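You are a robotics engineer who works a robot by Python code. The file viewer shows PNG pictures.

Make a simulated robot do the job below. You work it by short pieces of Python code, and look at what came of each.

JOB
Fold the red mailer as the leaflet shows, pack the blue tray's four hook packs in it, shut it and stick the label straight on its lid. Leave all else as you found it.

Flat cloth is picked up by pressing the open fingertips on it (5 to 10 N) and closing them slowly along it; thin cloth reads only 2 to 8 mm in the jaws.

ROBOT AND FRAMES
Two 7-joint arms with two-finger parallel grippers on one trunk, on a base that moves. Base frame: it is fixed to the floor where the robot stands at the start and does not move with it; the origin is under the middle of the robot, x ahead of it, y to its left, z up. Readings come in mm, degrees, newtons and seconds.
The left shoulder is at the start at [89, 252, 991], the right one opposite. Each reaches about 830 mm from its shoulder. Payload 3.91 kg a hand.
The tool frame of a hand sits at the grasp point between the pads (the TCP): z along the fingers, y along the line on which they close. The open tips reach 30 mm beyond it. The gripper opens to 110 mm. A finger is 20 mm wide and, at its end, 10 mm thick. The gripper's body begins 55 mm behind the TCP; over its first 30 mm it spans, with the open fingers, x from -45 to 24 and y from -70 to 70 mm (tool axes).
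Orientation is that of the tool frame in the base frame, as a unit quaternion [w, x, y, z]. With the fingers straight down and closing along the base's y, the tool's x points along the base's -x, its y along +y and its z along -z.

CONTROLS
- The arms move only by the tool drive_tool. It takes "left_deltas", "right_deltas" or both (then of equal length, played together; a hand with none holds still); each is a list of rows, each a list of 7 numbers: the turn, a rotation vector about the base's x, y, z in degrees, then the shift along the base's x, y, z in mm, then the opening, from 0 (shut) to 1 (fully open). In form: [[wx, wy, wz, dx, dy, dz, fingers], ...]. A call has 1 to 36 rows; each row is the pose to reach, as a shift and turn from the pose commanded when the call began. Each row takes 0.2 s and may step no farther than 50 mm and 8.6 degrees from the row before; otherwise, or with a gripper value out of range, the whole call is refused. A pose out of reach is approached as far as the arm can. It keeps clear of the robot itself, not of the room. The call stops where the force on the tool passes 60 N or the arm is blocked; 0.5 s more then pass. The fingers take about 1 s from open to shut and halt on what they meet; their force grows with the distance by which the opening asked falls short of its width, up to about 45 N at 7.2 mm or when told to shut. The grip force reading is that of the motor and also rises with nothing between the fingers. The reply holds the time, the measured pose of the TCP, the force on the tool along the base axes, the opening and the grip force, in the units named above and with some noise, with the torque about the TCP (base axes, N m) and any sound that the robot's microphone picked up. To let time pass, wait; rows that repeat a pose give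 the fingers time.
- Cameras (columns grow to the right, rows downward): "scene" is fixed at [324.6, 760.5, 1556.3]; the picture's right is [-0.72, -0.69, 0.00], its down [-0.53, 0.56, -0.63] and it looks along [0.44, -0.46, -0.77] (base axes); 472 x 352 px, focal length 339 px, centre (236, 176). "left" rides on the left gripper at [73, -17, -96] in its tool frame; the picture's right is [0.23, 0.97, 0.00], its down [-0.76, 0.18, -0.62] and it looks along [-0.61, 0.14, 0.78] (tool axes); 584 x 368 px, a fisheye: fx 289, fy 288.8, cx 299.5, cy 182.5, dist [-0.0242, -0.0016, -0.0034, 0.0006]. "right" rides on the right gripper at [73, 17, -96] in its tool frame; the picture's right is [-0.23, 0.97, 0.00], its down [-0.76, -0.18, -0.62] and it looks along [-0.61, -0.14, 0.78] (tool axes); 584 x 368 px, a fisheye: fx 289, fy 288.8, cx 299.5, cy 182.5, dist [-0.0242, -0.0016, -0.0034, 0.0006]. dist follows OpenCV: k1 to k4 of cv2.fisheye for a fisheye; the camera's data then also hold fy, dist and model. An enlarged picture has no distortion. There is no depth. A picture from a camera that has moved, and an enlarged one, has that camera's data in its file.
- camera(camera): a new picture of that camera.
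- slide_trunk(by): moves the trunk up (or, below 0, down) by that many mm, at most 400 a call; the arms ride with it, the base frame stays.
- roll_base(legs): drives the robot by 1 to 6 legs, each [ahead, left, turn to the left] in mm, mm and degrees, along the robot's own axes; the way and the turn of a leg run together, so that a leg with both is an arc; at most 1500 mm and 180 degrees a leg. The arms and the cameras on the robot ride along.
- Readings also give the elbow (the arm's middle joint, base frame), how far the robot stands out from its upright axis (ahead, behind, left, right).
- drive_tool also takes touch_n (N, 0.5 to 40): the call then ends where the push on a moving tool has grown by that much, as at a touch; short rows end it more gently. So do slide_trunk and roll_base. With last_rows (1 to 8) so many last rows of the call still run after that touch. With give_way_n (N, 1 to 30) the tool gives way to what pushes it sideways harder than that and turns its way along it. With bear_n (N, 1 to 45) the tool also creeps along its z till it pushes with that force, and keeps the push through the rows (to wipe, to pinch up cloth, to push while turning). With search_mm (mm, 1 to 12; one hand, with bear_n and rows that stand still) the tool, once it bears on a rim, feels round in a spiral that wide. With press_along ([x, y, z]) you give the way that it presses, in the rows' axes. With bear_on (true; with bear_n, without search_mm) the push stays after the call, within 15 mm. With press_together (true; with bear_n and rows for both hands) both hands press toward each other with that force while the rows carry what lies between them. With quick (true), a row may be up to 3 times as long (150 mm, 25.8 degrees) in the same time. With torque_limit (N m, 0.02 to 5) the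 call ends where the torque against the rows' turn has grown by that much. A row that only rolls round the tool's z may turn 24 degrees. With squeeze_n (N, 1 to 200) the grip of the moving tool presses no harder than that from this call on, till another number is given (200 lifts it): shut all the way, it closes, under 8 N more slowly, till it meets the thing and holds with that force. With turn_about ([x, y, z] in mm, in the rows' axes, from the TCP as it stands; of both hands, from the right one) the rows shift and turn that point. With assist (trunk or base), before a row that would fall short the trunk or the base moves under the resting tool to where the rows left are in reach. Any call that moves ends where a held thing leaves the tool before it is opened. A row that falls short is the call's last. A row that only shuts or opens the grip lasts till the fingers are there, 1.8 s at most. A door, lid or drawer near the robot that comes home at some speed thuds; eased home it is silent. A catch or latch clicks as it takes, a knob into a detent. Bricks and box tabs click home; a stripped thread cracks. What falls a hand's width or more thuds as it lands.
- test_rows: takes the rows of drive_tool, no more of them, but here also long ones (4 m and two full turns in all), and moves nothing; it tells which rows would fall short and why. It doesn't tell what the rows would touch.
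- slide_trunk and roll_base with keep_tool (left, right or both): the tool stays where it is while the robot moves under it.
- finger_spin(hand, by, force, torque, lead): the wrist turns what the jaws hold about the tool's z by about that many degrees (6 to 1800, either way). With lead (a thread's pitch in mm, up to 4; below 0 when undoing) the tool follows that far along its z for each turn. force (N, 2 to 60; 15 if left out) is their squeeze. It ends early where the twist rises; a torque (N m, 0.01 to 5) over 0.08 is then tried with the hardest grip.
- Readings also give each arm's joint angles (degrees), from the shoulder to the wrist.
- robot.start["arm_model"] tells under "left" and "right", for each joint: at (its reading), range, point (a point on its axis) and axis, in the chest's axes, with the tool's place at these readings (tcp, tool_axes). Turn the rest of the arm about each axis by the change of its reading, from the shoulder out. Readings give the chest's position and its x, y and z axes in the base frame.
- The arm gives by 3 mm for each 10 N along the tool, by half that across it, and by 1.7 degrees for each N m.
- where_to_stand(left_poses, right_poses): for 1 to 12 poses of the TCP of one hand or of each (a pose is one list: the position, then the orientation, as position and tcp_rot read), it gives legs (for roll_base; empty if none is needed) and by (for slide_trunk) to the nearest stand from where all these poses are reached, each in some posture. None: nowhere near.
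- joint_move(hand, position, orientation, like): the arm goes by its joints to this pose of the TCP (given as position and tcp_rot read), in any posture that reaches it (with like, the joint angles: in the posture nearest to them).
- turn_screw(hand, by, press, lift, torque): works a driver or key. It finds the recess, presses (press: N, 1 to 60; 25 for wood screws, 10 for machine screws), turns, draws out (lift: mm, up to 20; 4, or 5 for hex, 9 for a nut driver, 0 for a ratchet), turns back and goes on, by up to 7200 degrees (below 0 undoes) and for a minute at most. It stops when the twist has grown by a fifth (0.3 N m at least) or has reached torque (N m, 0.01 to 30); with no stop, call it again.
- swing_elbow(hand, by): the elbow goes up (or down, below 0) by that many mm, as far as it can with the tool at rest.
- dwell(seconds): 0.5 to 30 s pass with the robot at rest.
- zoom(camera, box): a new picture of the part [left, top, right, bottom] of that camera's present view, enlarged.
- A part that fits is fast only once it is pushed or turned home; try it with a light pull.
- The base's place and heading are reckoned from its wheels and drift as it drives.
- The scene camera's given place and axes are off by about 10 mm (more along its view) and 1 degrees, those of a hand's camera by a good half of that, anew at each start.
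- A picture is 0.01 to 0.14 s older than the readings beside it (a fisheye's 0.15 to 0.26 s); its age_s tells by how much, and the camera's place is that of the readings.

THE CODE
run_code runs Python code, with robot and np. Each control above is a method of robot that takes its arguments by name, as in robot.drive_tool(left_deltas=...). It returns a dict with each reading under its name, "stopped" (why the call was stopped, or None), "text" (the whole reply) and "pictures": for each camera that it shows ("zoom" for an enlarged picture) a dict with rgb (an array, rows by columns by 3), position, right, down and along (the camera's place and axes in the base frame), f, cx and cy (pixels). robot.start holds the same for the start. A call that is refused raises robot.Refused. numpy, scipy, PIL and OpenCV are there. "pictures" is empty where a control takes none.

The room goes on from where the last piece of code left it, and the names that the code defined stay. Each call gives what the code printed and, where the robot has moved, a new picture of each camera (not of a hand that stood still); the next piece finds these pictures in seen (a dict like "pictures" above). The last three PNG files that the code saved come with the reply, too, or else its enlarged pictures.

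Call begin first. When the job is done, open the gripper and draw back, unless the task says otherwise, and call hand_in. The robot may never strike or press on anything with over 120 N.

Request:
begin()

```text
The code runs in /workdir/runs/start0.
time: 0.0
left_position: [313.2, 437.5, 900.4]
left_tcp_rot: [-0.001, 0.0, 1.0, 0.0]
left_force: [0.1, 0.5, -0.6]
left_wrist_torque: [0.03, 0.02, -0.01]
left_width: 110.1
left_finger_force: 0.0
left_joint angles: [-0.1, 79.2, 63.4, 133.7, 102.6, -115.2, 38.1]
left_elbow: [76.9, 586.4, 953.9]
right_position: [426.6, 65.6, 993.3]
right_tcp_rot: [-0.001, 0.001, 1.0, 0.0]
right_force: [0.7, -0.2, -0.6]
right_wrist_torque: [-0.01, 0.02, 0.01]
right_width: 110.3
right_finger_force: 0.1
right_joint angles: [134.0, -2.3, -64.5, 88.1, 97.7, -115.2, 93.9]
right_elbow: [413.9, -212.8, 1050.6]
trunk travel left (down, up): [-250.0, 264.0]
robot x, y, heading: [1.3, 2.9, -0.1]
stands out: [492.0, 321.0, 654.0, 314.0]
chest position: [74.2, 0.3, 1002.4]
chest axes: [[0.8068, 0.0, -0.5908], [0.0, 1.0, 0.0], [0.5908, 0.0, 0.8068]]
at 0 s; pictures: scene, right, left
```

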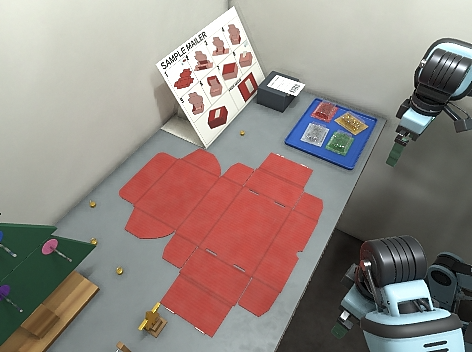

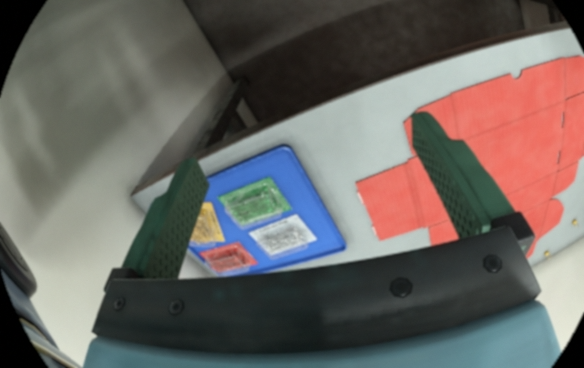

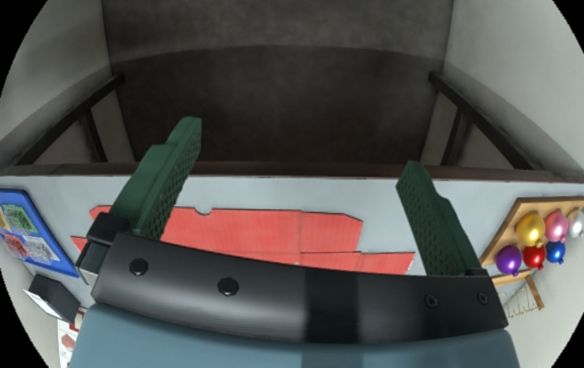

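```python
import json
print(robot.start.keys())
print(robot.start['arm_model'])
z=robot.zoom(camera='scene',box=[150,0,280,150])
print(z['text'])
z=robot.zoom(camera='scene',box=[110,135,330,345])
z=robot.zoom(camera='scene',box=[245,60,390,180])
```

```text
dict_keys(['stopped', 'text', 'time', 'left_position', 'left_tcp_rot', 'left_force', 'left_wrist_torque', 'left_width', 'left_finger_force', 'left_joint angles', 'left_elbow', 'right_position', 'right_tcp_rot', 'right_force', 'right_wrist_torque', 'right_width', 'right_finger_force', 'right_joint angles', 'right_elbow', 'trunk travel left (down, up)', 'robot x, y, heading', 'stands out', 'chest position', 'chest axes', 'pictures', 'arm_model'])
{'left': {'at': [-0.07, 79.19, 63.44, 133.74, 102.61, -115.17, 38.09], 'range': [[-66.0, 170.0], [-23.0, 147.0], [-147.0, 147.0], [2.0, 144.0], [-164.0, 164.0], [-115.0, 115.0], [-172.0, 172.0]], 'point': [[20.0, 182.0, 0.0], [20.0, 252.0, 0.0], [20.0, 350.1, -18.7], [33.4, 583.9, -36.1], [74.5, 553.8, 53.2], [142.2, 437.3, 212.8], [174.7, 437.3, 168.4]], 'axis': [[0.0, -1.0, 0.0], [1.0, 0.0, -0.0013], [0.0002, -0.9823, 0.1876], [0.8939, -0.0839, -0.4403], [-0.324, 0.5579, -0.764], [-0.4975, -0.7874, -0.3641], [-0.5905, 0.0, 0.807]], 'slides': [False, False, False, False, False, False, False], 'tcp': [254.4, 437.3, 59.4], 'tool_axes': [[-0.807, -0.0006, -0.5905], [-0.0005, 1.0, -0.0003], [0.5905, 0.0, -0.807]]}, 'right': {'at': [134.04, -2.33, -64.54, 88.07, 97.72, -115.17, 93.9], 'range': [[-66.0, 170.0], [-23.0, 147.0], [-147.0, 147.0], [2.0, 144.0], [-164.0, 164.0], [-115.0, 115.0], [-172.0, 172.0]], 'point': [[20.0, -182.0, 0.0], [20.0, -252.0, 0.0], [91.7, -247.9, 69.3], [249.3, -211.4, 239.7], [241.6, -122.3, 290.3], [178.7, 66.3, 354.4], [211.2, 66.3, 310.0]], 'axis':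 [[0.0, -1.0, 0.0], [0.6951, 0.0, -0.7189], [0.7183, 0.0407, 0.6946], [-0.6151, -0.4295, 0.6612], [-0.3008, 0.903, 0.3067], [0.8048, 0.0678, 0.5896], [0.591, -0.0001, -0.8067]], 'slides': [False, False, False, False, False, False, False], 'tcp': [291.0, 66.3, 201.1], 'tool_axes': [[-0.8067, 0.0002, -0.591], [0.0002, 1.0, 0.0], [0.591, -0.0001, -0.8067]]}}
2.35 times; it has an f, cx and cy of its own
at 0 s; pictures: 002_zoom.png, 003_zoom.png, 004_zoom.png
```

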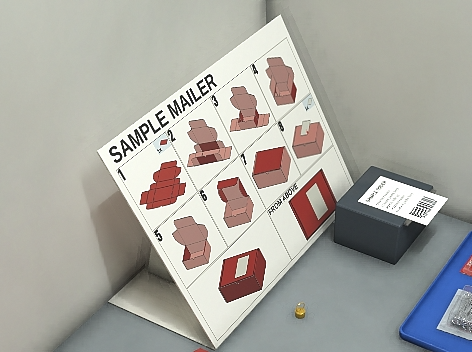

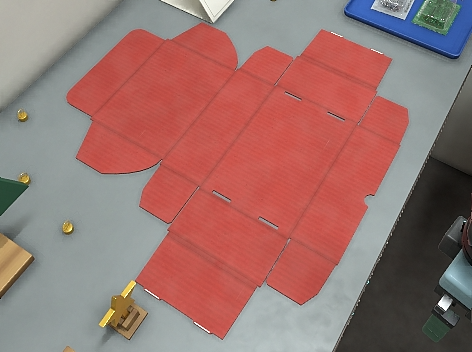

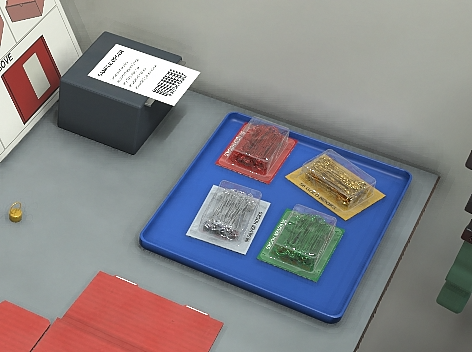

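```python
z=robot.zoom(camera='scene',box=[160,45,220,100])
z=robot.zoom(camera='scene',box=[198,18,258,78])
z=robot.zoom(camera='scene',box=[185,65,265,135])
```

```text
at 0 s; pictures: 005_zoom.png, 006_zoom.png, 007_zoom.png
```

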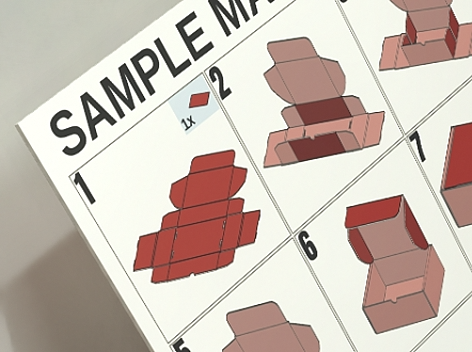

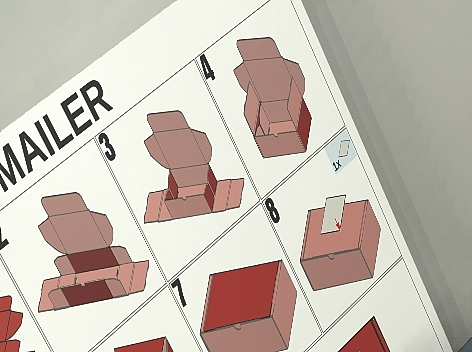

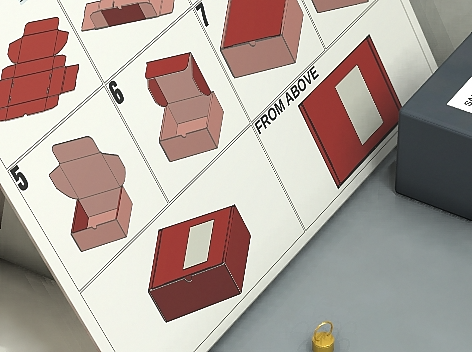

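```python
from PIL import Image
import cv2
def zm(cam,box):
    z=robot.zoom(camera=cam,box=box); return z['pictures']['zoom']
def save(a,name,s=1):
    im=Image.fromarray(np.asarray(a).astype(np.uint8))
    if s!=1: im=im.resize((int(im.width*s),int(im.height*s)),Image.LANCZOS)
    im.save(name)
a=zm('scene',[184,45,244,90]); save(a['rgb'],'a.png',2)
a=zm('scene',[205,20,265,65]); save(a['rgb'],'b.png',2)
a=zm('scene',[180,70,240,115]); save(a['rgb'],'c.png',2)
print({k:v for k,v in a.items() if k!='rgb'})
print({k:v for k,v in robot.start['pictures']['left'].items() if k!='rgb'})
```

```text
{'position': array([ 324.6,  760.5, 1556.3]), 'right': array([-0.7249, -0.6889,  0.    ]), 'down': array([-0.5333,  0.5612, -0.6329]), 'along': array([ 0.436 , -0.4588, -0.7742]), 'f': 2650.6, 'cx': 439.4, 'cy': 829.2, 'age_s': 0.033}
{'position': array([240.5, 420.2, 995.5]), 'right': array([-0.2279,  0.9737,  0.001 ]), 'down': array([0.7621, 0.1777, 0.6226]), 'along': array([ 0.606 ,  0.1427, -0.7825]), 'f': 289.0, 'cx': 299.5, 'cy': 182.5, 'fy': 288.8, 'dist': array([-0.0242, -0.0016, -0.0034,  0.0006]), 'model': 'fisheye', 'age_s': 0.234}
at 0 s; pictures: a.png, b.png, c.png
```

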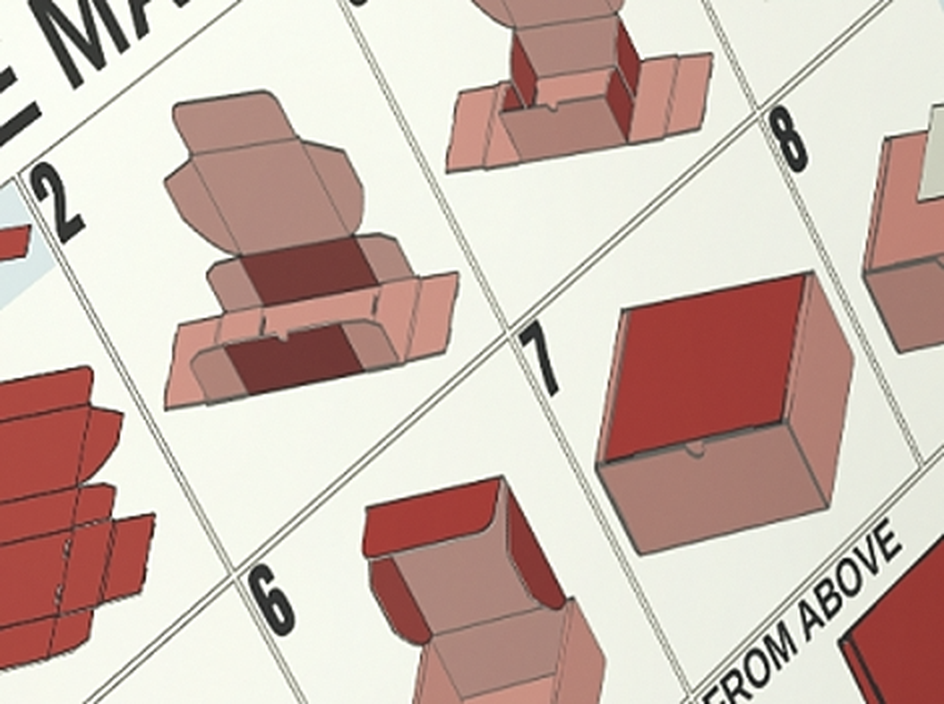

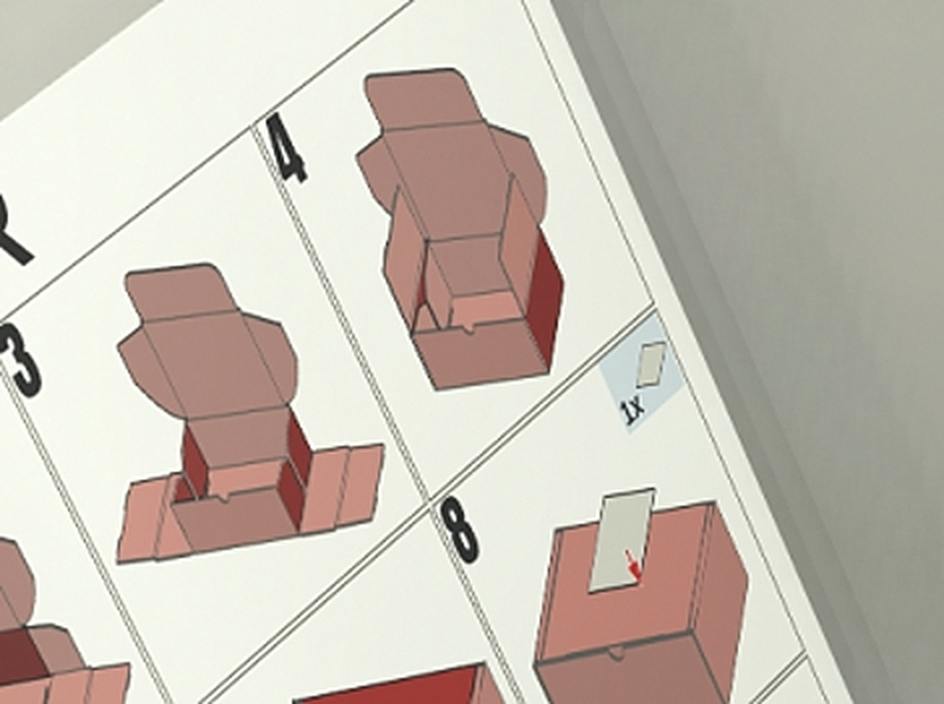

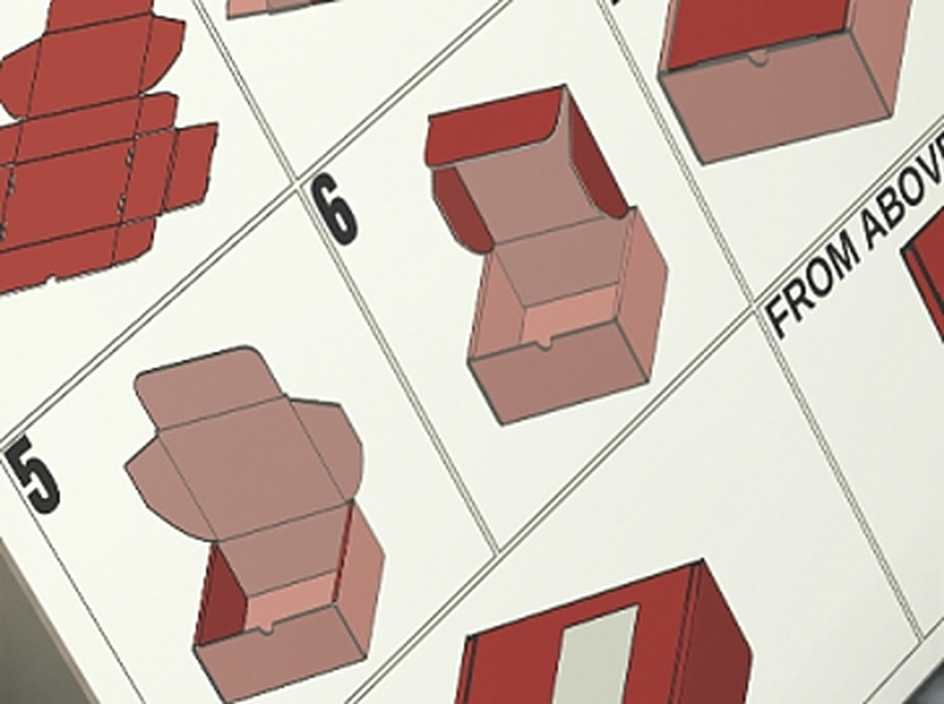

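```python
from scipy.spatial.transform import Rotation as Rot
def ray(p,u,v):
    if p.get('model')=='fisheye':
        x=(u-p['cx'])/p['f']; y=(v-p['cy'])/p.get('fy',p['f'])
        td=np.hypot(x,y); t=td; k=p['dist']
        for _ in range(20):
            t=td/(1+k[0]*t**2+k[1]*t**4+k[2]*t**6+k[3]*t**8)
        s=np.sin(t)/td if td>1e-9 else 1
        d=p['right']*x*s+p['down']*y*s+p['along']*np.cos(t)
    else:
        d=p['right']*(u-p['cx'])/p['f']+p['down']*(v-p['cy'])/p['f']+p['along']
    return np.array(p['position'],float),d/np.linalg.norm(d)
def proj(p,P):
    P=np.asarray(P,float); D=P-p['position']
    x=D@p['right']; y=D@p['down']; z=D@p['along']
    if p.get('model')=='fisheye':
        r=np.hypot(x,y)+1e-12; t=np.arctan2(r,z); k=p['dist']
        td=t*(1+k[0]*t**2+k[1]*t**4+k[2]*t**6+k[3]*t**8)
        return np.stack([p['cx']+p['f']*td*x/r,p['cy']+p.get('fy',p['f'])*td*y/r],-1)
    return np.stack([p['cx']+p['f']*x/z,p['cy']+p['f']*y/z],-1)
def onz(p,u,v,z):
    o,d=ray(p,u,v); return o+d*(z-o[2])/d[2]
def tri(obs):
    A=np.zeros((3,3)); b=np.zeros(3); rs=[]
    for p,u,v in obs:
        o,d=ray(p,u,v); M=np.eye(3)-np.outer(d,d); A+=M; b+=M@o; rs.append((o,M))
    P=np.linalg.solve(A,b)
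    return P,[round(float(np.linalg.norm(M@(P-o))),1) for o,M in rs]
np.set_printoptions(precision=1,suppress=True)
S=robot.start['pictures']
print('notch',tri([(S['scene'],299,253),(S['left'],204,213),(S['right'],517,76)]))
print('traycorner',tri([(S['scene'],351,168),(S['right'],290,146)]))
print('traycorner',tri([(S['scene'],285,141),(S['right'],346,248)]))
print('sidecorner',tri([(S['scene'],313,169),(S['right'],356,182)]))
print('sidecorner',tri([(S['scene'],271,152),(S['right'],380,240)]))
print('sidecorner',tri([(S['scene'],212,337),(S['left'],415,253)]))
```

```text
notch (array([485.1, 363.7, 766.1]), [5.4, 1.8, 4.3])
traycorner (array([537.2,  27.4, 770.5]), [3.1, 3.1])
traycorner (array([756.3,  73.5, 772.5]), [5.0, 5.0])
sidecorner (array([621.7, 104.5, 763.1]), [3.1, 3.1])
sidecorner (array([763.3, 135.9, 762.8]), [4.9, 4.9])
sidecorner (array([501. , 651.6, 764.5]), [5.0, 5.0])
at 0 s; pictures: none, as the robot has not moved
```

```python
def ortho(p,x0,x1,y0,y1,z,s=1.0,grid=50,name=None,mark=[]):
    # image: up = +x, left = +y
    xs=np.arange(x1,x0,-1/s); ys=np.arange(y1,y0,-1/s)
    Y,X=np.meshgrid(ys,xs); P=np.stack([X,Y,np.full_like(X,z)],-1)
    uv=proj(p,P).astype(np.float32)
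    im=cv2.remap(np.ascontiguousarray(p['rgb']),uv[...,0],uv[...,1],cv2.INTER_CUBIC)
    if grid:
        ov=im.copy()
        for x in range(int(np.ceil(x0/grid)*grid),int(x1)+1,grid):
            r=int(round((x1-x)*s)); cv2.line(ov,(0,r),(im.shape[1],r),(0,255,255),1); cv2.putText(im,str(x),(2,r-2),0,0.4,(0,0,0),1);cv2.putText(ov,str(x),(2,r-2),0,0.4,(0,0,0),1)
        for y in range(int(np.ceil(y0/grid)*grid),int(y1)+1,grid):
            c=int(round((y1-y)*s)); cv2.line(ov,(c,0),(c,im.shape[0]),(0,255,255),1); cv2.putText(im,str(y),(c+2,12),0,0.4,(0,0,0),1);cv2.putText(ov,str(y),(c+2,12),0,0.4,(0,0,0),1)
        im=cv2.addWeighted(im,0.75,ov,0.25,0)
    for m in mark:
        cv2.circle(im,(int(round((y1-m[1])*s)),int(round((x1-m[0])*s))),2,(255,255,0),-1)
    if name: save(im,name)
    return im
ortho(S['scene'],400,1250,-300,950,765,1.0,name='a.png')
z=zm('scene',[110,135,330,345])
ortho(z,430,1100,50,720,765,1.5,name='b.png')
```

```text
at 0 s; pictures: a.png, b.png
```

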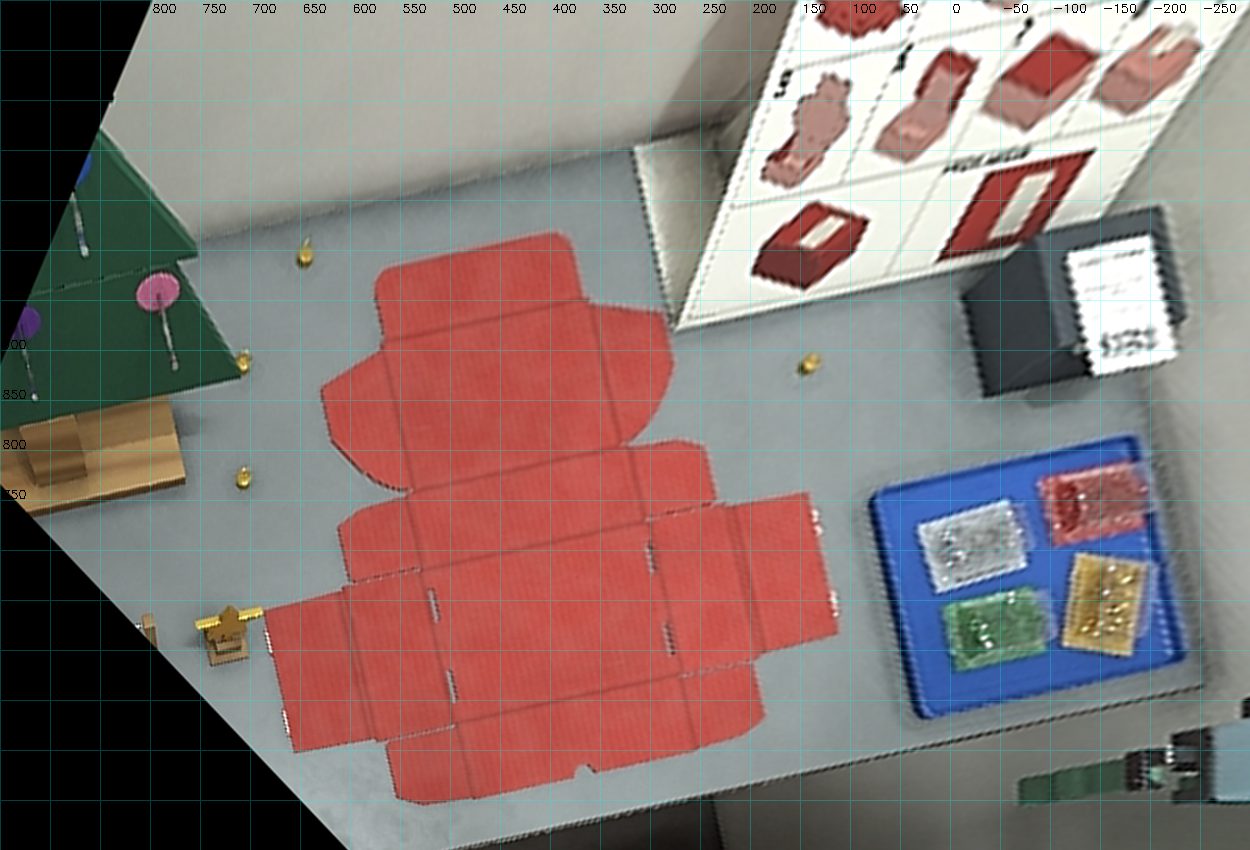

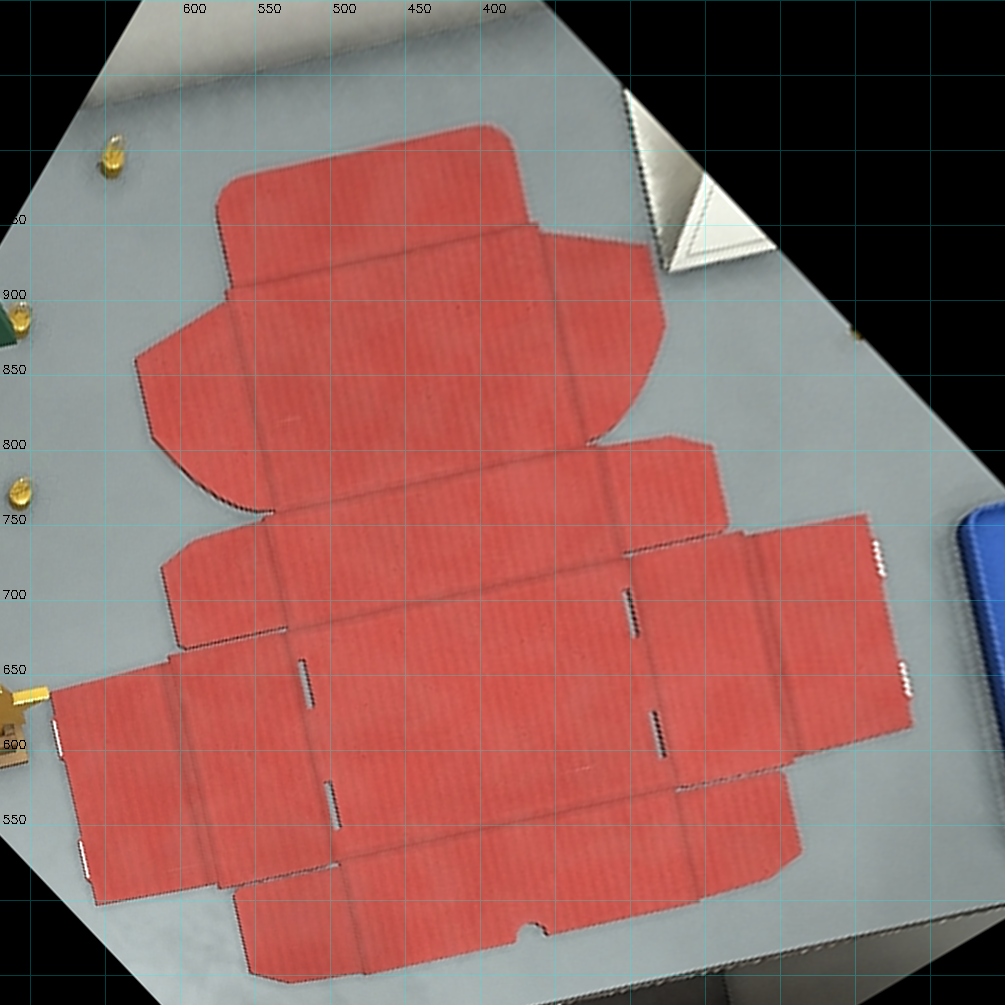

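```python
r=robot.slide_trunk(by=150)
print(r['text'])
```

```text
time: 2.3
left_position: [313.0, 437.4, 1049.5]
left_tcp_rot: [-0.001, -0.001, 1.0, -0.001]
left_force: [0.1, 0.1, 0.7]
left_wrist_torque: [0.01, 0.03, 0.03]
left_width: 110.1
left_finger_force: 0.1
left_joint angles: [10.2, 82.2, 43.6, 129.6, 101.6, -115.1, 38.2]
left_elbow: [78.4, 587.4, 1102.3]
right_position: [427.6, 67.3, 1143.5]
right_tcp_rot: [-0.003, 0.0, 1.0, 0.001]
right_force: [-0.2, 0.5, -0.7]
right_wrist_torque: [-0.01, 0.02, 0.0]
right_width: 110.3
right_finger_force: 0.1
right_joint angles: [126.2, -2.8, -65.1, 81.8, 96.6, -115.3, 88.1]
right_elbow: [386.6, -207.7, 1197.5]
trunk travel left (down, up): [-400.0, 114.0]
robot x, y, heading: [1.3, 2.9, -0.1]
stands out: [481.0, 292.0, 655.0, 313.0]
chest position: [46.8, -0.7, 1142.9]
chest axes: [[0.8906, -0.0001, -0.4548], [0.0, 1.0, -0.0002], [0.4548, 0.0001, 0.8906]]
at 2 s; pictures: scene, right, left
```

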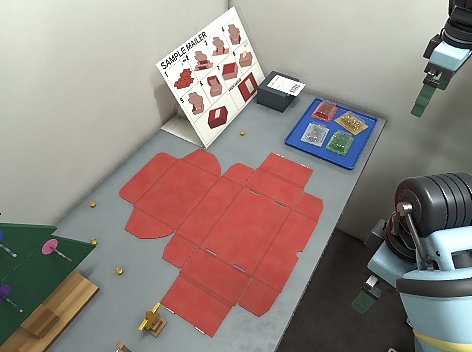

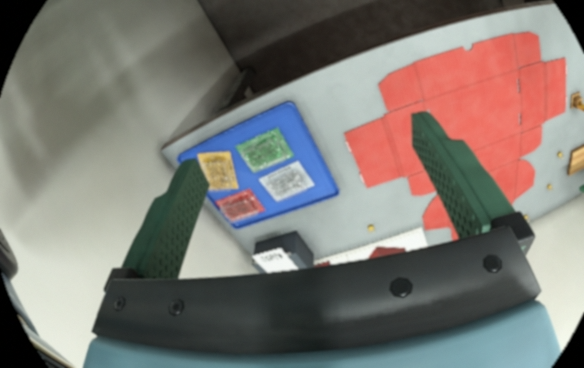

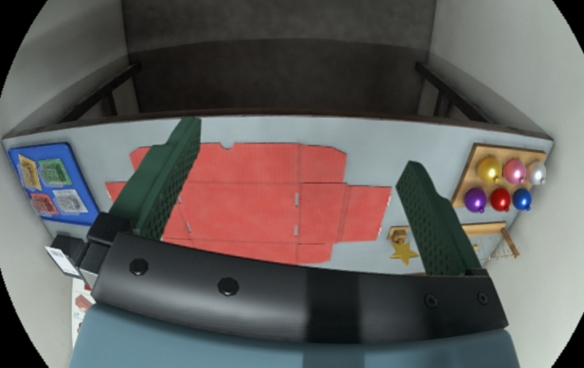

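```python
import time
ST={}   # latest readings
def upd(r):
    for k,v in r.items():
        if k not in('pictures','text'): ST[k]=v
    return r
upd(r)
def q2R(q): return Rot.from_quat([q[1],q[2],q[3],q[0]]).as_matrix()
def R2q(R):
    q=Rot.from_matrix(R).as_quat(); return [float(q[3]),float(q[0]),float(q[1]),float(q[2])]
r=upd(robot.roll_base(legs=[[60,270,0],[0,0,12]]))
print(r['text'])
```

```text
time: 6.4
left_position: [276.5, 764.2, 1050.1]
left_tcp_rot: [0.002, -0.105, 0.994, -0.001]
left_force: [0.1, 0.3, -0.2]
left_wrist_torque: [0.01, 0.0, 0.02]
left_width: 110.1
left_finger_force: 0.0
left_joint angles: [10.2, 82.4, 43.6, 129.5, 101.7, -114.9, 38.2]
left_elbow: [16.7, 861.5, 1102.5]
right_position: [464.3, 423.7, 1142.5]
right_tcp_rot: [-0.002, -0.104, 0.995, 0.0]
right_force: [0.0, -0.3, -0.1]
right_wrist_torque: [0.04, 0.01, 0.01]
right_width: 110.3
right_finger_force: 0.1
right_joint angles: [126.2, -2.7, -65.1, 82.0, 96.6, -115.3, 88.3]
right_elbow: [484.5, 147.1, 1199.4]
trunk travel left (down, up): [-397.0, 117.0]
robot x, y, heading: [61.2, 268.4, 12.2]
stands out: [480.0, 292.0, 656.0, 313.0]
chest position: [105.8, 280.6, 1142.3]
chest axes: [[0.8713, 0.1849, -0.4545], [-0.2077, 0.9782, -0.0002], [0.4446, 0.0946, 0.8907]]
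at 6 s; pictures: scene, right, left
```

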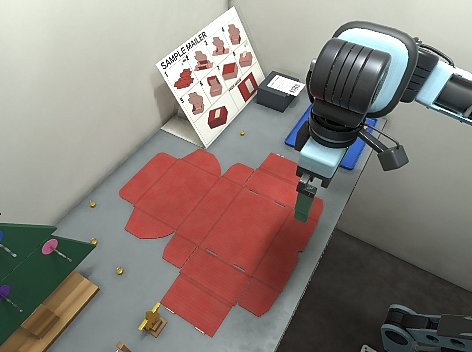

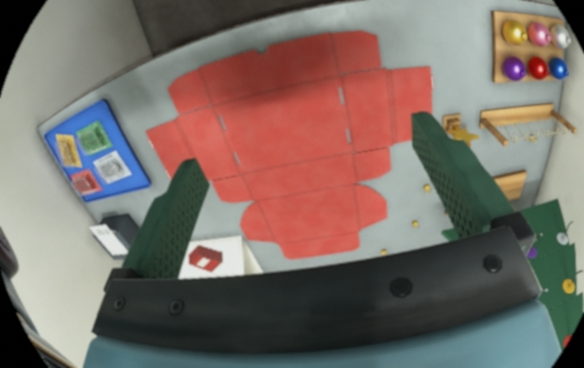

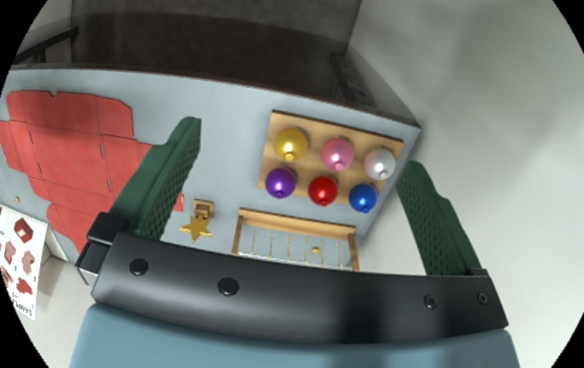

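```python
WO=np.array([628.,402.,765.]); RW=Rot.from_euler('z',12,degrees=True).as_matrix()
def w2b(P): return WO+RW@np.asarray(P,float)
def b2w(P): return RW.T@(np.asarray(P,float)-WO)
def unit(v): v=np.asarray(v,float); return v/np.linalg.norm(v)
def ori(z,x=None,y=None):
    z=unit(z)
    if x is not None:
        x=np.asarray(x,float); x=unit(x-z*(x@z)); y=np.cross(z,x)
    else:
        y=np.asarray(y,float); y=unit(y-z*(y@z)); x=np.cross(y,z)
    return np.stack([x,y,z],1)
def RR(ax,d): 
    if isinstance(ax,str): ax={'x':[1,0,0],'y':[0,1,0],'z':[0,0,1]}[ax]
    return Rot.from_rotvec(unit(ax)*np.radians(d)).as_matrix()
DOWN=ori([0,0,-1],x=[-1,0,0])
HN={'L':'left','R':'right'}
def meas(h): return b2w(ST[HN[h]+'_position']),RW.T@q2R(ST[HN[h]+'_tcp_rot'])
def frc(h): return RW.T@np.array(ST[HN[h]+'_force'])
CMD={}; GR={'L':1.0,'R':1.0}
def sync(h=None):
    for k in ([h] if h else 'LR'): CMD[k]=meas(k)
sync()
def tip(h):
    p,R=meas(h); return p+R[:,2]*30
def show(hs='LR'):
    for h in hs:
        p,R=meas(h); n=HN[h]
        print(h,'tcp',p,'tip',tip(h),'z',np.round(R[:,2],2).tolist(),'x',np.round(R[:,0],2).tolist(),'F',frc(h),'w',ST[n+'_width'],'gf',ST[n+'_finger_force'],'err',p-CMD[h][0],'\n   J',ST[n+'_joint angles'],'elb',b2w(ST[n+'_elbow']))
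def interp(p0,R0,g0,wps,mm=30,dg=7):
    out=[]
    for wp in wps:
        p1=p0 if wp[0] is None else np.asarray(wp[0],float); R1=R0 if len(wp)<2 or wp[1] is None else wp[1]; g1=g0 if len(wp)<3 or wp[2] is None else wp[2]
        rv=Rot.from_matrix(R1@R0.T).as_rotvec()
        n=max(1,int(np.ceil(np.linalg.norm(p1-p0)/mm-1e-6)),int(np.ceil(np.degrees(np.linalg.norm(rv))/dg-1e-6)))
        for i in range(1,n+1):
            t=i/n; out.append((p0+(p1-p0)*t,Rot.from_rotvec(rv*t).as_matrix()@R0,g0+(g1-g0)*t))
        p0,R0,g0=p1,R1,g1
    return out
def torows(h,seq):
    p0,R0=CMD[h]
    return [[float(a) for a in list(RW@np.degrees(Rot.from_matrix(R@R0.T).as_rotvec()))+list(RW@(p-p0))+[min(1,max(0,g))]] for p,R,g in seq]
KNOWN=('time','left_','right_','trunk travel','robot x','stands out','chest ')
def extra(r):
    return [l for l in r['text'].split('\n') if not l.startswith(KNOWN) and 'pictures' not in l]
def resamp(s,n):
    return s+[s[-1]]*(n-len(s))
def go(L=None,R=None,mm=30,dg=7,quiet=False,**kw):
    seqs={}
    for h,w in (('L',L),('R',R)):
        if w is not None:
            if isinstance(w,tuple): w=[w]
            seqs[h]=interp(*CMD[h],GR[h],w,mm,dg)
    n=max(len(s) for s in seqs.values())
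    seqs={h:resamp(s,n) for h,s in seqs.items()}
    for i in range(0,n,36):
        a={HN[h]+'_deltas':torows(h,s[i:i+36]) for h,s in seqs.items()}
        r=upd(robot.drive_tool(**a,**kw))
        ex=extra(r)
        if ex: print('  >>',ex)
        for h,s in seqs.items():
            e=s[i:i+36][-1]; GR[h]=e[2]
            if r['stopped'] or 'bear_n' in kw or 'give_way_n' in kw: sync(h)
            else: CMD[h]=(e[0],e[1])
        if r['stopped']: print('STOPPED',r['stopped']); break
    if not quiet: show(''.join(seqs))
    return r
def test(h,w):
    if isinstance(w,tuple): w=[w]
    s=interp(*CMD[h],GR[h],w,1e4,60)
    r=robot.test_rows(**{HN[h]+'_deltas':torows(h,s)}); print(r['text']); return r
def towork(p):
    q=dict(p); q['position']=b2w(p['position'])
    for k in('right','down','along'): q[k]=RW.T@p[k]
    return q
def cam(c,box=None):
    if box is None: p=robot.camera(camera=c)['pictures'][c]
    else: p=robot.zoom(camera=c,box=box)['pictures']['zoom']
    q=towork(p); q['cam']=c; return q
show()
test('R',([-120,-170,280],DOWN)); test('L',([-120,170,280],DOWN))
```

```text
L tcp [-268.5  427.4  285.1] tip [-268.4  427.3  255.1] z [0.0, -0.0, -1.0] x [-1.0, -0.0, -0.0] F [ 0.2  0.3 -0.2] w 110.1 gf 0.0 err [0. 0. 0.] 
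   J [10.2, 82.4, 43.6, 129.5, 101.7, -114.9, 38.2] elb [-502.4  576.6  337.5]
R tcp [-155.6   55.3  377.5] tip [-155.7   55.3  347.5] z [-0.0, 0.0, -1.0] x [-1.0, 0.0, 0.0] F [-0.1 -0.3 -0.1] w 110.3 gf 0.1 err [0. 0. 0.] 
   J [126.2, -2.7, -65.1, 82.0, 96.6, -115.3, 88.3] elb [-193.4 -219.5  434.4]
every row is in reach
every row is in reach
at 6 s; pictures: scene
```

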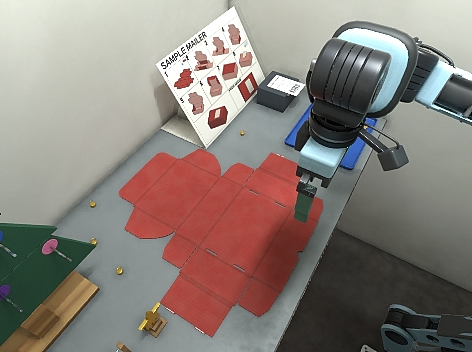

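```python
r=go(R=([-120,-170,230],DOWN))
r=go(L=([-120,170,230],DOWN))
print(r['text'])
```

```text
>> ["right joints allow a turn about the tool's z of: [100.0, -240.0]"]
R tcp [-121.1 -170.1  230.2] tip [-121.3 -170.1  200.2] z [-0.01, 0.0, -1.0] x [-1.0, -0.0, 0.01] F [ 0.1 -0.9  0.2] w 110.3 gf 0.1 err [-1.1 -0.1  0.2] 
   J [122.9, 39.6, -88.0, 111.0, 96.5, -93.7, 71.6] elb [-244.5 -452.1  399.5]
  >> ["left joints allow a turn about the tool's z of: [240.0, -110.0]"]
L tcp [-121.2  167.9  230.8] tip [-121.3  168.   200.8] z [-0.0, 0.0, -1.0] x [-1.0, -0.0, 0.0] F [-0.7  0.5 -0.6] w 110.1 gf 0.1 err [-1.2 -2.1  0.8] 
   J [-31.4, 142.5, 59.4, 112.0, 110.1, -72.7, 64.8] elb [-274.2  423.7  500.6]
time: 11.4
left_position: [474.5, 541.0, 995.8]
left_tcp_rot: [-0.001, -0.105, 0.994, 0.002]
left_force: [-0.8, 0.3, -0.6]
left_wrist_torque: [-0.01, -0.02, 0.03]
left_width: 110.1
left_finger_force: 0.1
left_joint angles: [-31.4, 142.5, 59.4, 112.0, 110.1, -72.7, 64.8]
left_elbow: [271.7, 759.4, 1265.6]
right_position: [545.1, 210.7, 995.4]
right_tcp_rot: [-0.002, -0.104, 0.995, 0.0]
right_force: [-0.4, -0.5, 0.2]
right_wrist_torque: [0.01, 0.0, -0.02]
right_width: 110.3
right_finger_force: 0.0
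right_joint angles: [122.7, 39.5, -88.2, 110.9, 96.3, -93.6, 71.7]
right_elbow: [481.9, -89.9, 1162.4]
left joints allow a turn about the tool's z of: [240.0, -110.0]
trunk travel left (down, up): [-397.0, 117.0]
robot x, y, heading: [61.2, 268.4, 12.2]
stands out: [512.0, 292.0, 509.0, 504.0]
chest position: [104.9, 280.8, 1144.1]
chest axes: [[0.872, 0.1855, -0.453], [-0.208, 0.9781, 0.0001], [0.4431, 0.0941, 0.8915]]
at 11 s; pictures: scene, right, left
```

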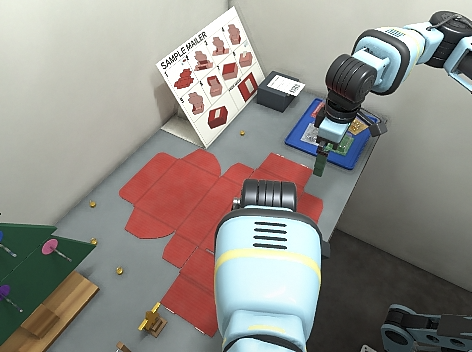

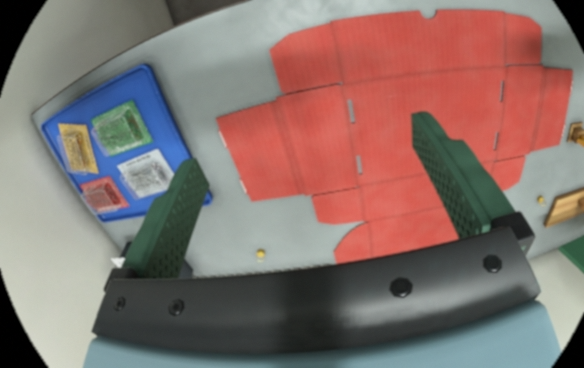

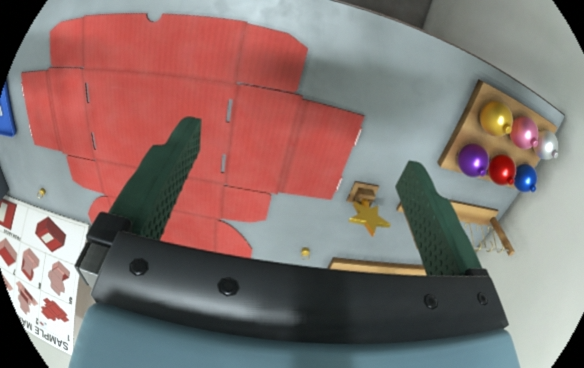

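```python
r=upd(robot.swing_elbow(hand='left',by=-200)); print(extra(r)); show()
pl=cam('left'); pr=cam('right'); ps=cam('scene')
a=ortho(pl,-220,220,-330,330,0,1.4); b=ortho(pr,-220,220,-330,330,0,1.4); c=ortho(ps,-220,420,-330,330,0,1.4)
save(a,'a.png');save(b,'b.png');save(c,'c.png')
```

```text
['left hand out of reach, approached as far as the arm can: row 1']
L tcp [-121.3  168.1  230.7] tip [-121.3  168.2  200.7] z [0.0, 0.0, -1.0] x [-1.0, -0.0, -0.0] F [0.6 0.6 0.1] w 110.1 gf 0.0 err [-1.3 -1.9  0.7] 
   J [-65.7, 138.0, 102.5, 112.1, 92.1, -100.9, 70.3] elb [-251.7  440.5  364.1]
R tcp [-120.8 -169.7  230.3] tip [-120.8 -169.7  200.3] z [0.0, 0.0, -1.0] x [-1.0, -0.0, 0.0] F [0.6 0.4 0.2] w 110.3 gf 0.0 err [-0.8  0.3  0.3] 
   J [123.1, 39.6, -88.4, 111.1, 96.4, -93.3, 71.8] elb [-243.5 -452.9  398. ]
at 13 s; pictures: scene, a.png, b.png, c.png
```

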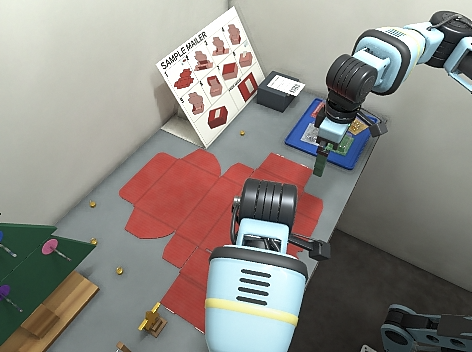

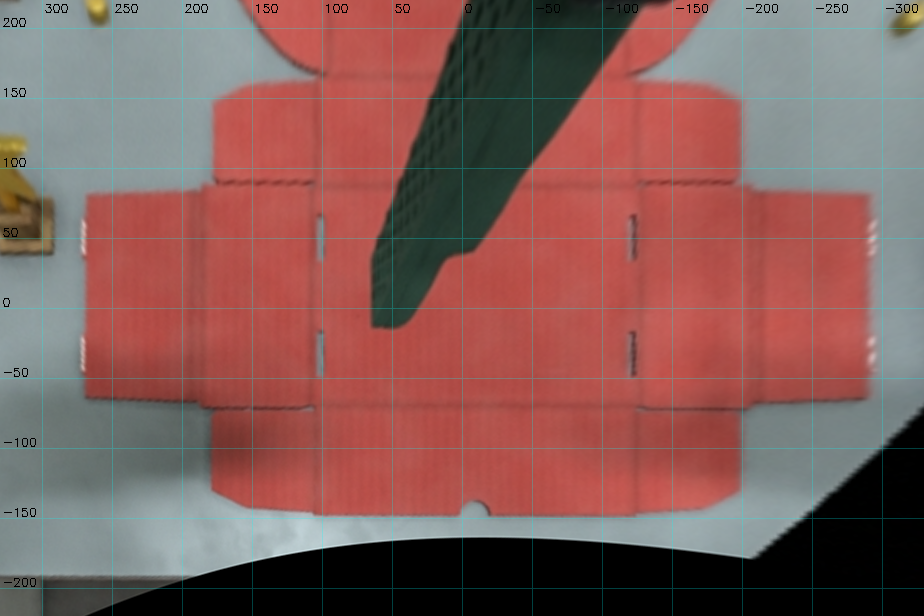

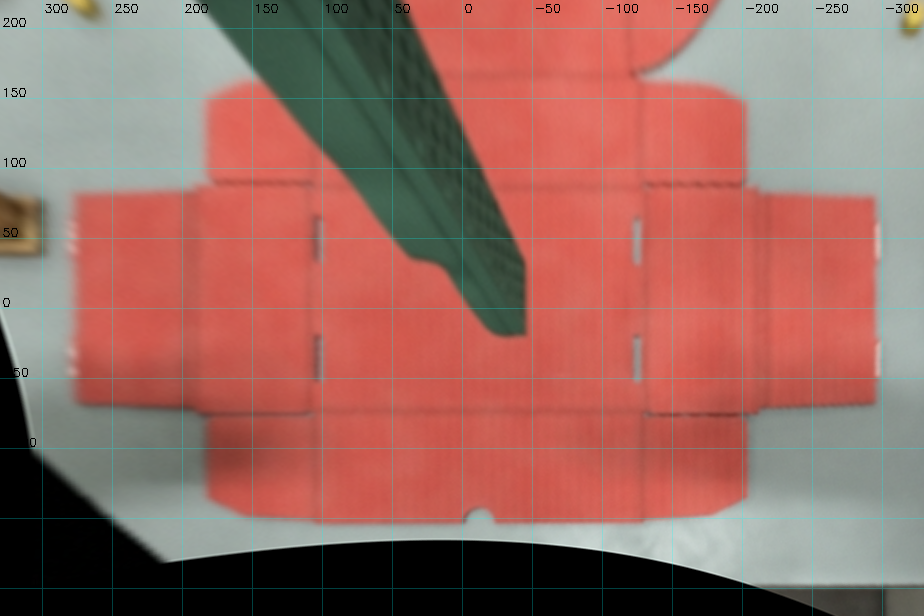

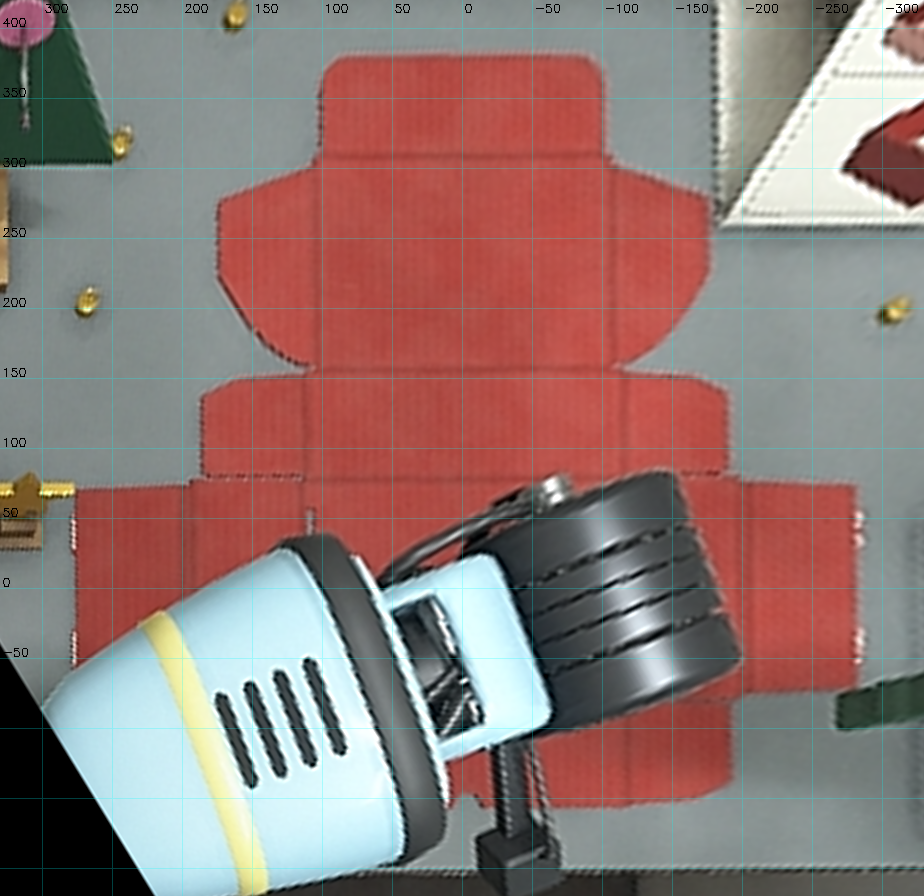

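```python
from scipy.optimize import least_squares
AM=robot.start['arm_model']
def chest():
    return b2w(ST['chest position']), RW.T@np.array(ST['chest axes']).T
def fk(h,q,ch=None,pts=False):
    m=AM[HN[h]]; R=np.eye(3); t=np.zeros(3); P=[]
    for i in range(7):
        a=unit(m['axis'][i]); p=np.array(m['point'][i]); P.append(R@p+t)
        Ri=Rot.from_rotvec(a*np.radians(q[i]-m['at'][i])).as_matrix()
        t=t+R@(p-Ri@p); R=R@Ri
    c,Rc=ch or chest()
    tcp=c+Rc@(R@np.array(m['tcp'])+t); Rt=Rc@R@np.array(m['tool_axes']).T
    if pts: return tcp,Rt,[c+Rc@p for p in P]
    return tcp,Rt
for h in 'LR':
    p,R,P=fk(h,ST[HN[h]+'_joint angles'],pts=True); print(p,meas(h)[0],np.abs(R-meas(h)[1]).max(),np.array(P))
def ik(h,p,R,q0,ch=None,w=0.02):
    rg=np.array(AM[HN[h]]['range']); ch=ch or chest()
    def f(q):
        a,B=fk(h,q,ch); return np.r_[a-p,np.degrees(Rot.from_matrix(B@R.T).as_rotvec())*3,w*(q-q0)]
    s=least_squares(f,np.clip(q0,rg[:,0]+1,rg[:,1]-1),bounds=(rg[:,0],rg[:,1]),max_nfev=60)
    return s.x,np.linalg.norm(s.fun[:6])
for q0 in ([90,45,70,110,96,-93,71],[90,45,70,110,-96,93,-71],[90,45,70,110,-96,-93,-71],[90,45,70,110,96,93,71]):
    q,e=ik('L',np.array([-120,170,230.]),DOWN,np.array(q0,float)); print(q,e,fk('L',q,pts=True)[2][3])
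for q0 in ([90,45,-70,110,96,-93,71],[90,45,-70,110,-96,93,-71]):
    q,e=ik('R',np.array([-120,-170,230.]),DOWN,np.array(q0,float)); print(q,e,fk('R',q,pts=True)[2][3])
```

```text
[-120.7  169.3  230.7] [-121.3  168.1  230.7] 0.0030851286603733805 [[-518.4  170.9  369.2]
 [-518.4  240.9  369.2]
 [-444.3  307.7  365.7]
 [-251.6  441.9  362.9]
 [-190.5  361.4  382.2]
 [-120.5  168.5  420.7]
 [-120.5  168.7  365.7]]
[-120.3 -169.9  230.6] [-120.8 -169.7  230.3] 0.0020903410329547287 [[-518.4 -193.   369.2]
 [-518.4 -263.   369.2]
 [-441.9 -326.6  377.3]
 [-244.4 -452.1  399.1]
 [-185.5 -368.4  408.2]
 [-120.2 -170.3  420.6]
 [-120.3 -170.2  365.6]]
[  98.1   37.   -57.   112.1   83.1 -115.    69.2] 0.0259854926642298 [-247.4  421.   293.4]
[  98.1   37.   -57.   112.   -96.9  115.  -110.9] 0.025798820695380913 [-247.4  421.   293.4]
[ 160.7  -23.   147.   100.2 -122.9  -75.4  -46.6] 89.42753541714015 [-274.8  126.   566.9]
[160.7 -23.  147.  100.3  57.1  75.4 133.4] 89.39842588010629 [-274.8  126.   566.9]
[ 108.2   37.3  -70.1  111.    88.5 -106.1   72.3] 0.00298899740992984 [-238.3 -442.4  335.9]
[ 106.9   36.9  -68.4  111.1  -92.2  107.3 -107.7] 0.006317020342852387 [-238.  -440.7  330.1]
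at 13 s; pictures: none, as the robot has not moved
```

```python
def jm(h,p,R,like=None):
    kw={} if like is None else {'like':[float(a) for a in like]}
    r=upd(robot.joint_move(hand=HN[h],position=[float(a) for a in w2b(p)],orientation=R2q(RW@R),**kw))
    ex=extra(r)
    if ex: print('  >>',ex)
    if r['stopped']: print('STOPPED',r['stopped']); sync(h)
    else: CMD[h]=(np.asarray(p,float),R)
    show(h); return r
sync()
try:
    jm('L',[-140,220,260],DOWN,like=[118,40,-82,111,92,-100,72])
except robot.Refused as e: print(e)
```

```text
L tcp [-139.7  220.2  259.4] tip [-139.8  220.2  229.4] z [-0.0, 0.0, -1.0] x [-1.0, 0.0, 0.0] F [ 0.5  0.2 -0.4] w 110.1 gf 0.0 err [ 0.3  0.2 -0.6] 
   J [129.9, 51.9, -92.5, 116.5, 101.1, -93.5, 64.6] elb [-298.7  484.2  422.7]
at 21 s; pictures: scene, left
```

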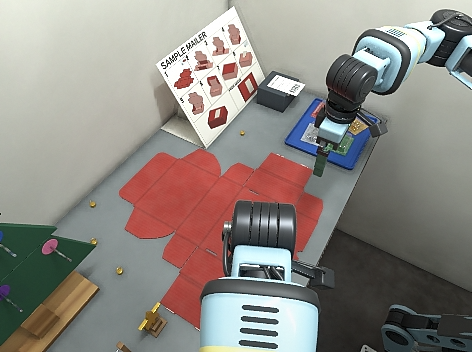

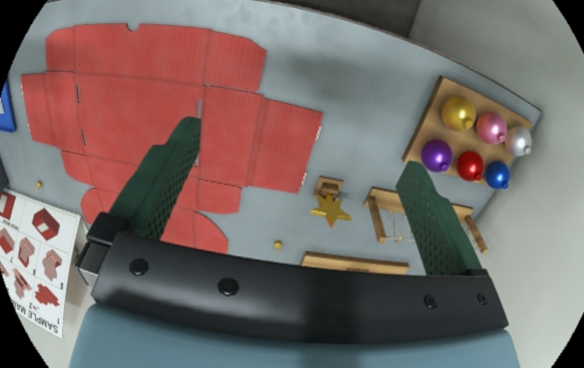

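```python
VIEWS=[]
def grab(h):
    robot.dwell(seconds=0.5)
    r=upd(robot.camera(camera=HN[h])); p=towork(r['pictures'][HN[h]]); p['cam']=HN[h]; p['pose']=meas(h); return p
go(L=([-200,380,260],DOWN),quiet=True)
for p,R in [([-60,-20,200],DOWN),([-20,0,130],RR('y',15)@DOWN),([40,-100,180],RR('z',50)@RR('y',20)@DOWN),([60,-40,240],RR('y',30)@DOWN),([-30,-130,110],RR('z',80)@RR('y',10)@DOWN),([-40,60,170],RR('z',-50)@RR('y',10)@DOWN)]:
    r=go(R=(p,R))
    VIEWS.append(grab('R'))
go(R=([-200,-380,260],DOWN),quiet=True)
sc=cam('scene')
save(np.vstack([np.hstack([v['rgb'] for v in VIEWS[i:i+2]]) for i in (0,2,4)]),'a.png')
```

```text
>> ["left joints allow a turn about the tool's z of: [210.0, -120.0]"]
  >> ["right joints allow a turn about the tool's z of: [100.0, -240.0]"]
R tcp [-59.7 -18.2 200.5] tip [-59.8 -18.2 170.5] z [-0.0, -0.0, -1.0] x [-1.0, -0.0, 0.0] F [ 0.   0.1 -0.5] w 110.3 gf 0.1 err [0.3 1.8 0.5] 
   J [118.8, 11.3, -90.9, 82.0, 92.5, -89.9, 70.7] elb [-188.2 -297.5  389. ]
  >> ["right joints allow a turn about the tool's z of: [120.0, -220.0]"]
R tcp [-19.9   0.6 130. ] tip [-27.7   0.6 101. ] z [-0.26, 0.0, -0.97] x [-0.97, 0.0, 0.26] F [-1.2 -0.6 -0.7] w 110.3 gf 0.1 err [ 0.1  0.6 -0. ] 
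   J [110.3, -3.7, -90.9, 45.3, 97.5, -95.3, 49.3] elb [-190.8 -210.6  343. ]
  >> ["right joints allow a turn about the tool's z of: [190.0, -150.0]"]
R tcp [ 40.9 -99.6 181.3] tip [  34.2 -107.5  153.2] z [-0.22, -0.26, -0.94] x [-0.6, -0.72, 0.35] F [ 0.4  0.6 -0.2] w 110.3 gf 0.1 err [0.9 0.4 1.3] 
   J [115.7, -8.9, -95.1, 22.0, 87.6, -106.7, -20.0] elb [-195.4 -180.4  373.3]
  >> ['right hand out of reach, approached as far as the arm can: row 1 (row 1: the arm is stretched; short by 6.0 mm and 3.0 degrees)', "right joints allow a turn about the tool's z of: [30.0, -150.0]"]
R tcp [ 40.  -96.2 184.9] tip [  32.7 -103.9  156.8] z [-0.24, -0.26, -0.94] x [-0.64, -0.68, 0.35] F [-0.1 -0.1 -0.4] w 110.3 gf 0.1 err [-20.  -56.2 -55.1] 
   J [117.7, -12.3, -103.2, 15.7, 96.3, -106.8, -20.2] elb [-201.4 -164.5  371.1]
  >> ["right joints allow a turn about the tool's z of: [300.0, -130.0]"]
R tcp [ -49.9 -186.5   55.2] tip [ -41.8 -185.    26.3] z [0.27, 0.05, -0.96] x [0.55, -0.83, 0.11] F [ 0.2 -0.2  0.7] w 110.3 gf 0.2 err [-19.9 -56.5 -54.8] 
   J [110.6, 39.0, -106.0, 102.9, 66.1, -63.6, -52.7] elb [-245.8 -451.3  336.7]
  >> ["right joints allow a turn about the tool's z of: [100.0, -240.0]"]
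R tcp [-59.2   3.9 114.5] tip [-63.2  -3.2  85.6] z [-0.14, -0.24, -0.96] x [-0.99, 0.11, 0.11] F [ 0.4 -1.  -0.4] w 110.3 gf 0.0 err [-19.2 -56.1 -55.5] 
   J [106.2, -3.3, -87.6, 60.8, 80.7, -103.4, 69.7] elb [-193.4 -215.6  317.8]
  >> ["right joints allow a turn about the tool's z of: [160.0, -170.0]"]
at 42 s; pictures: scene, right, left, a.png
```

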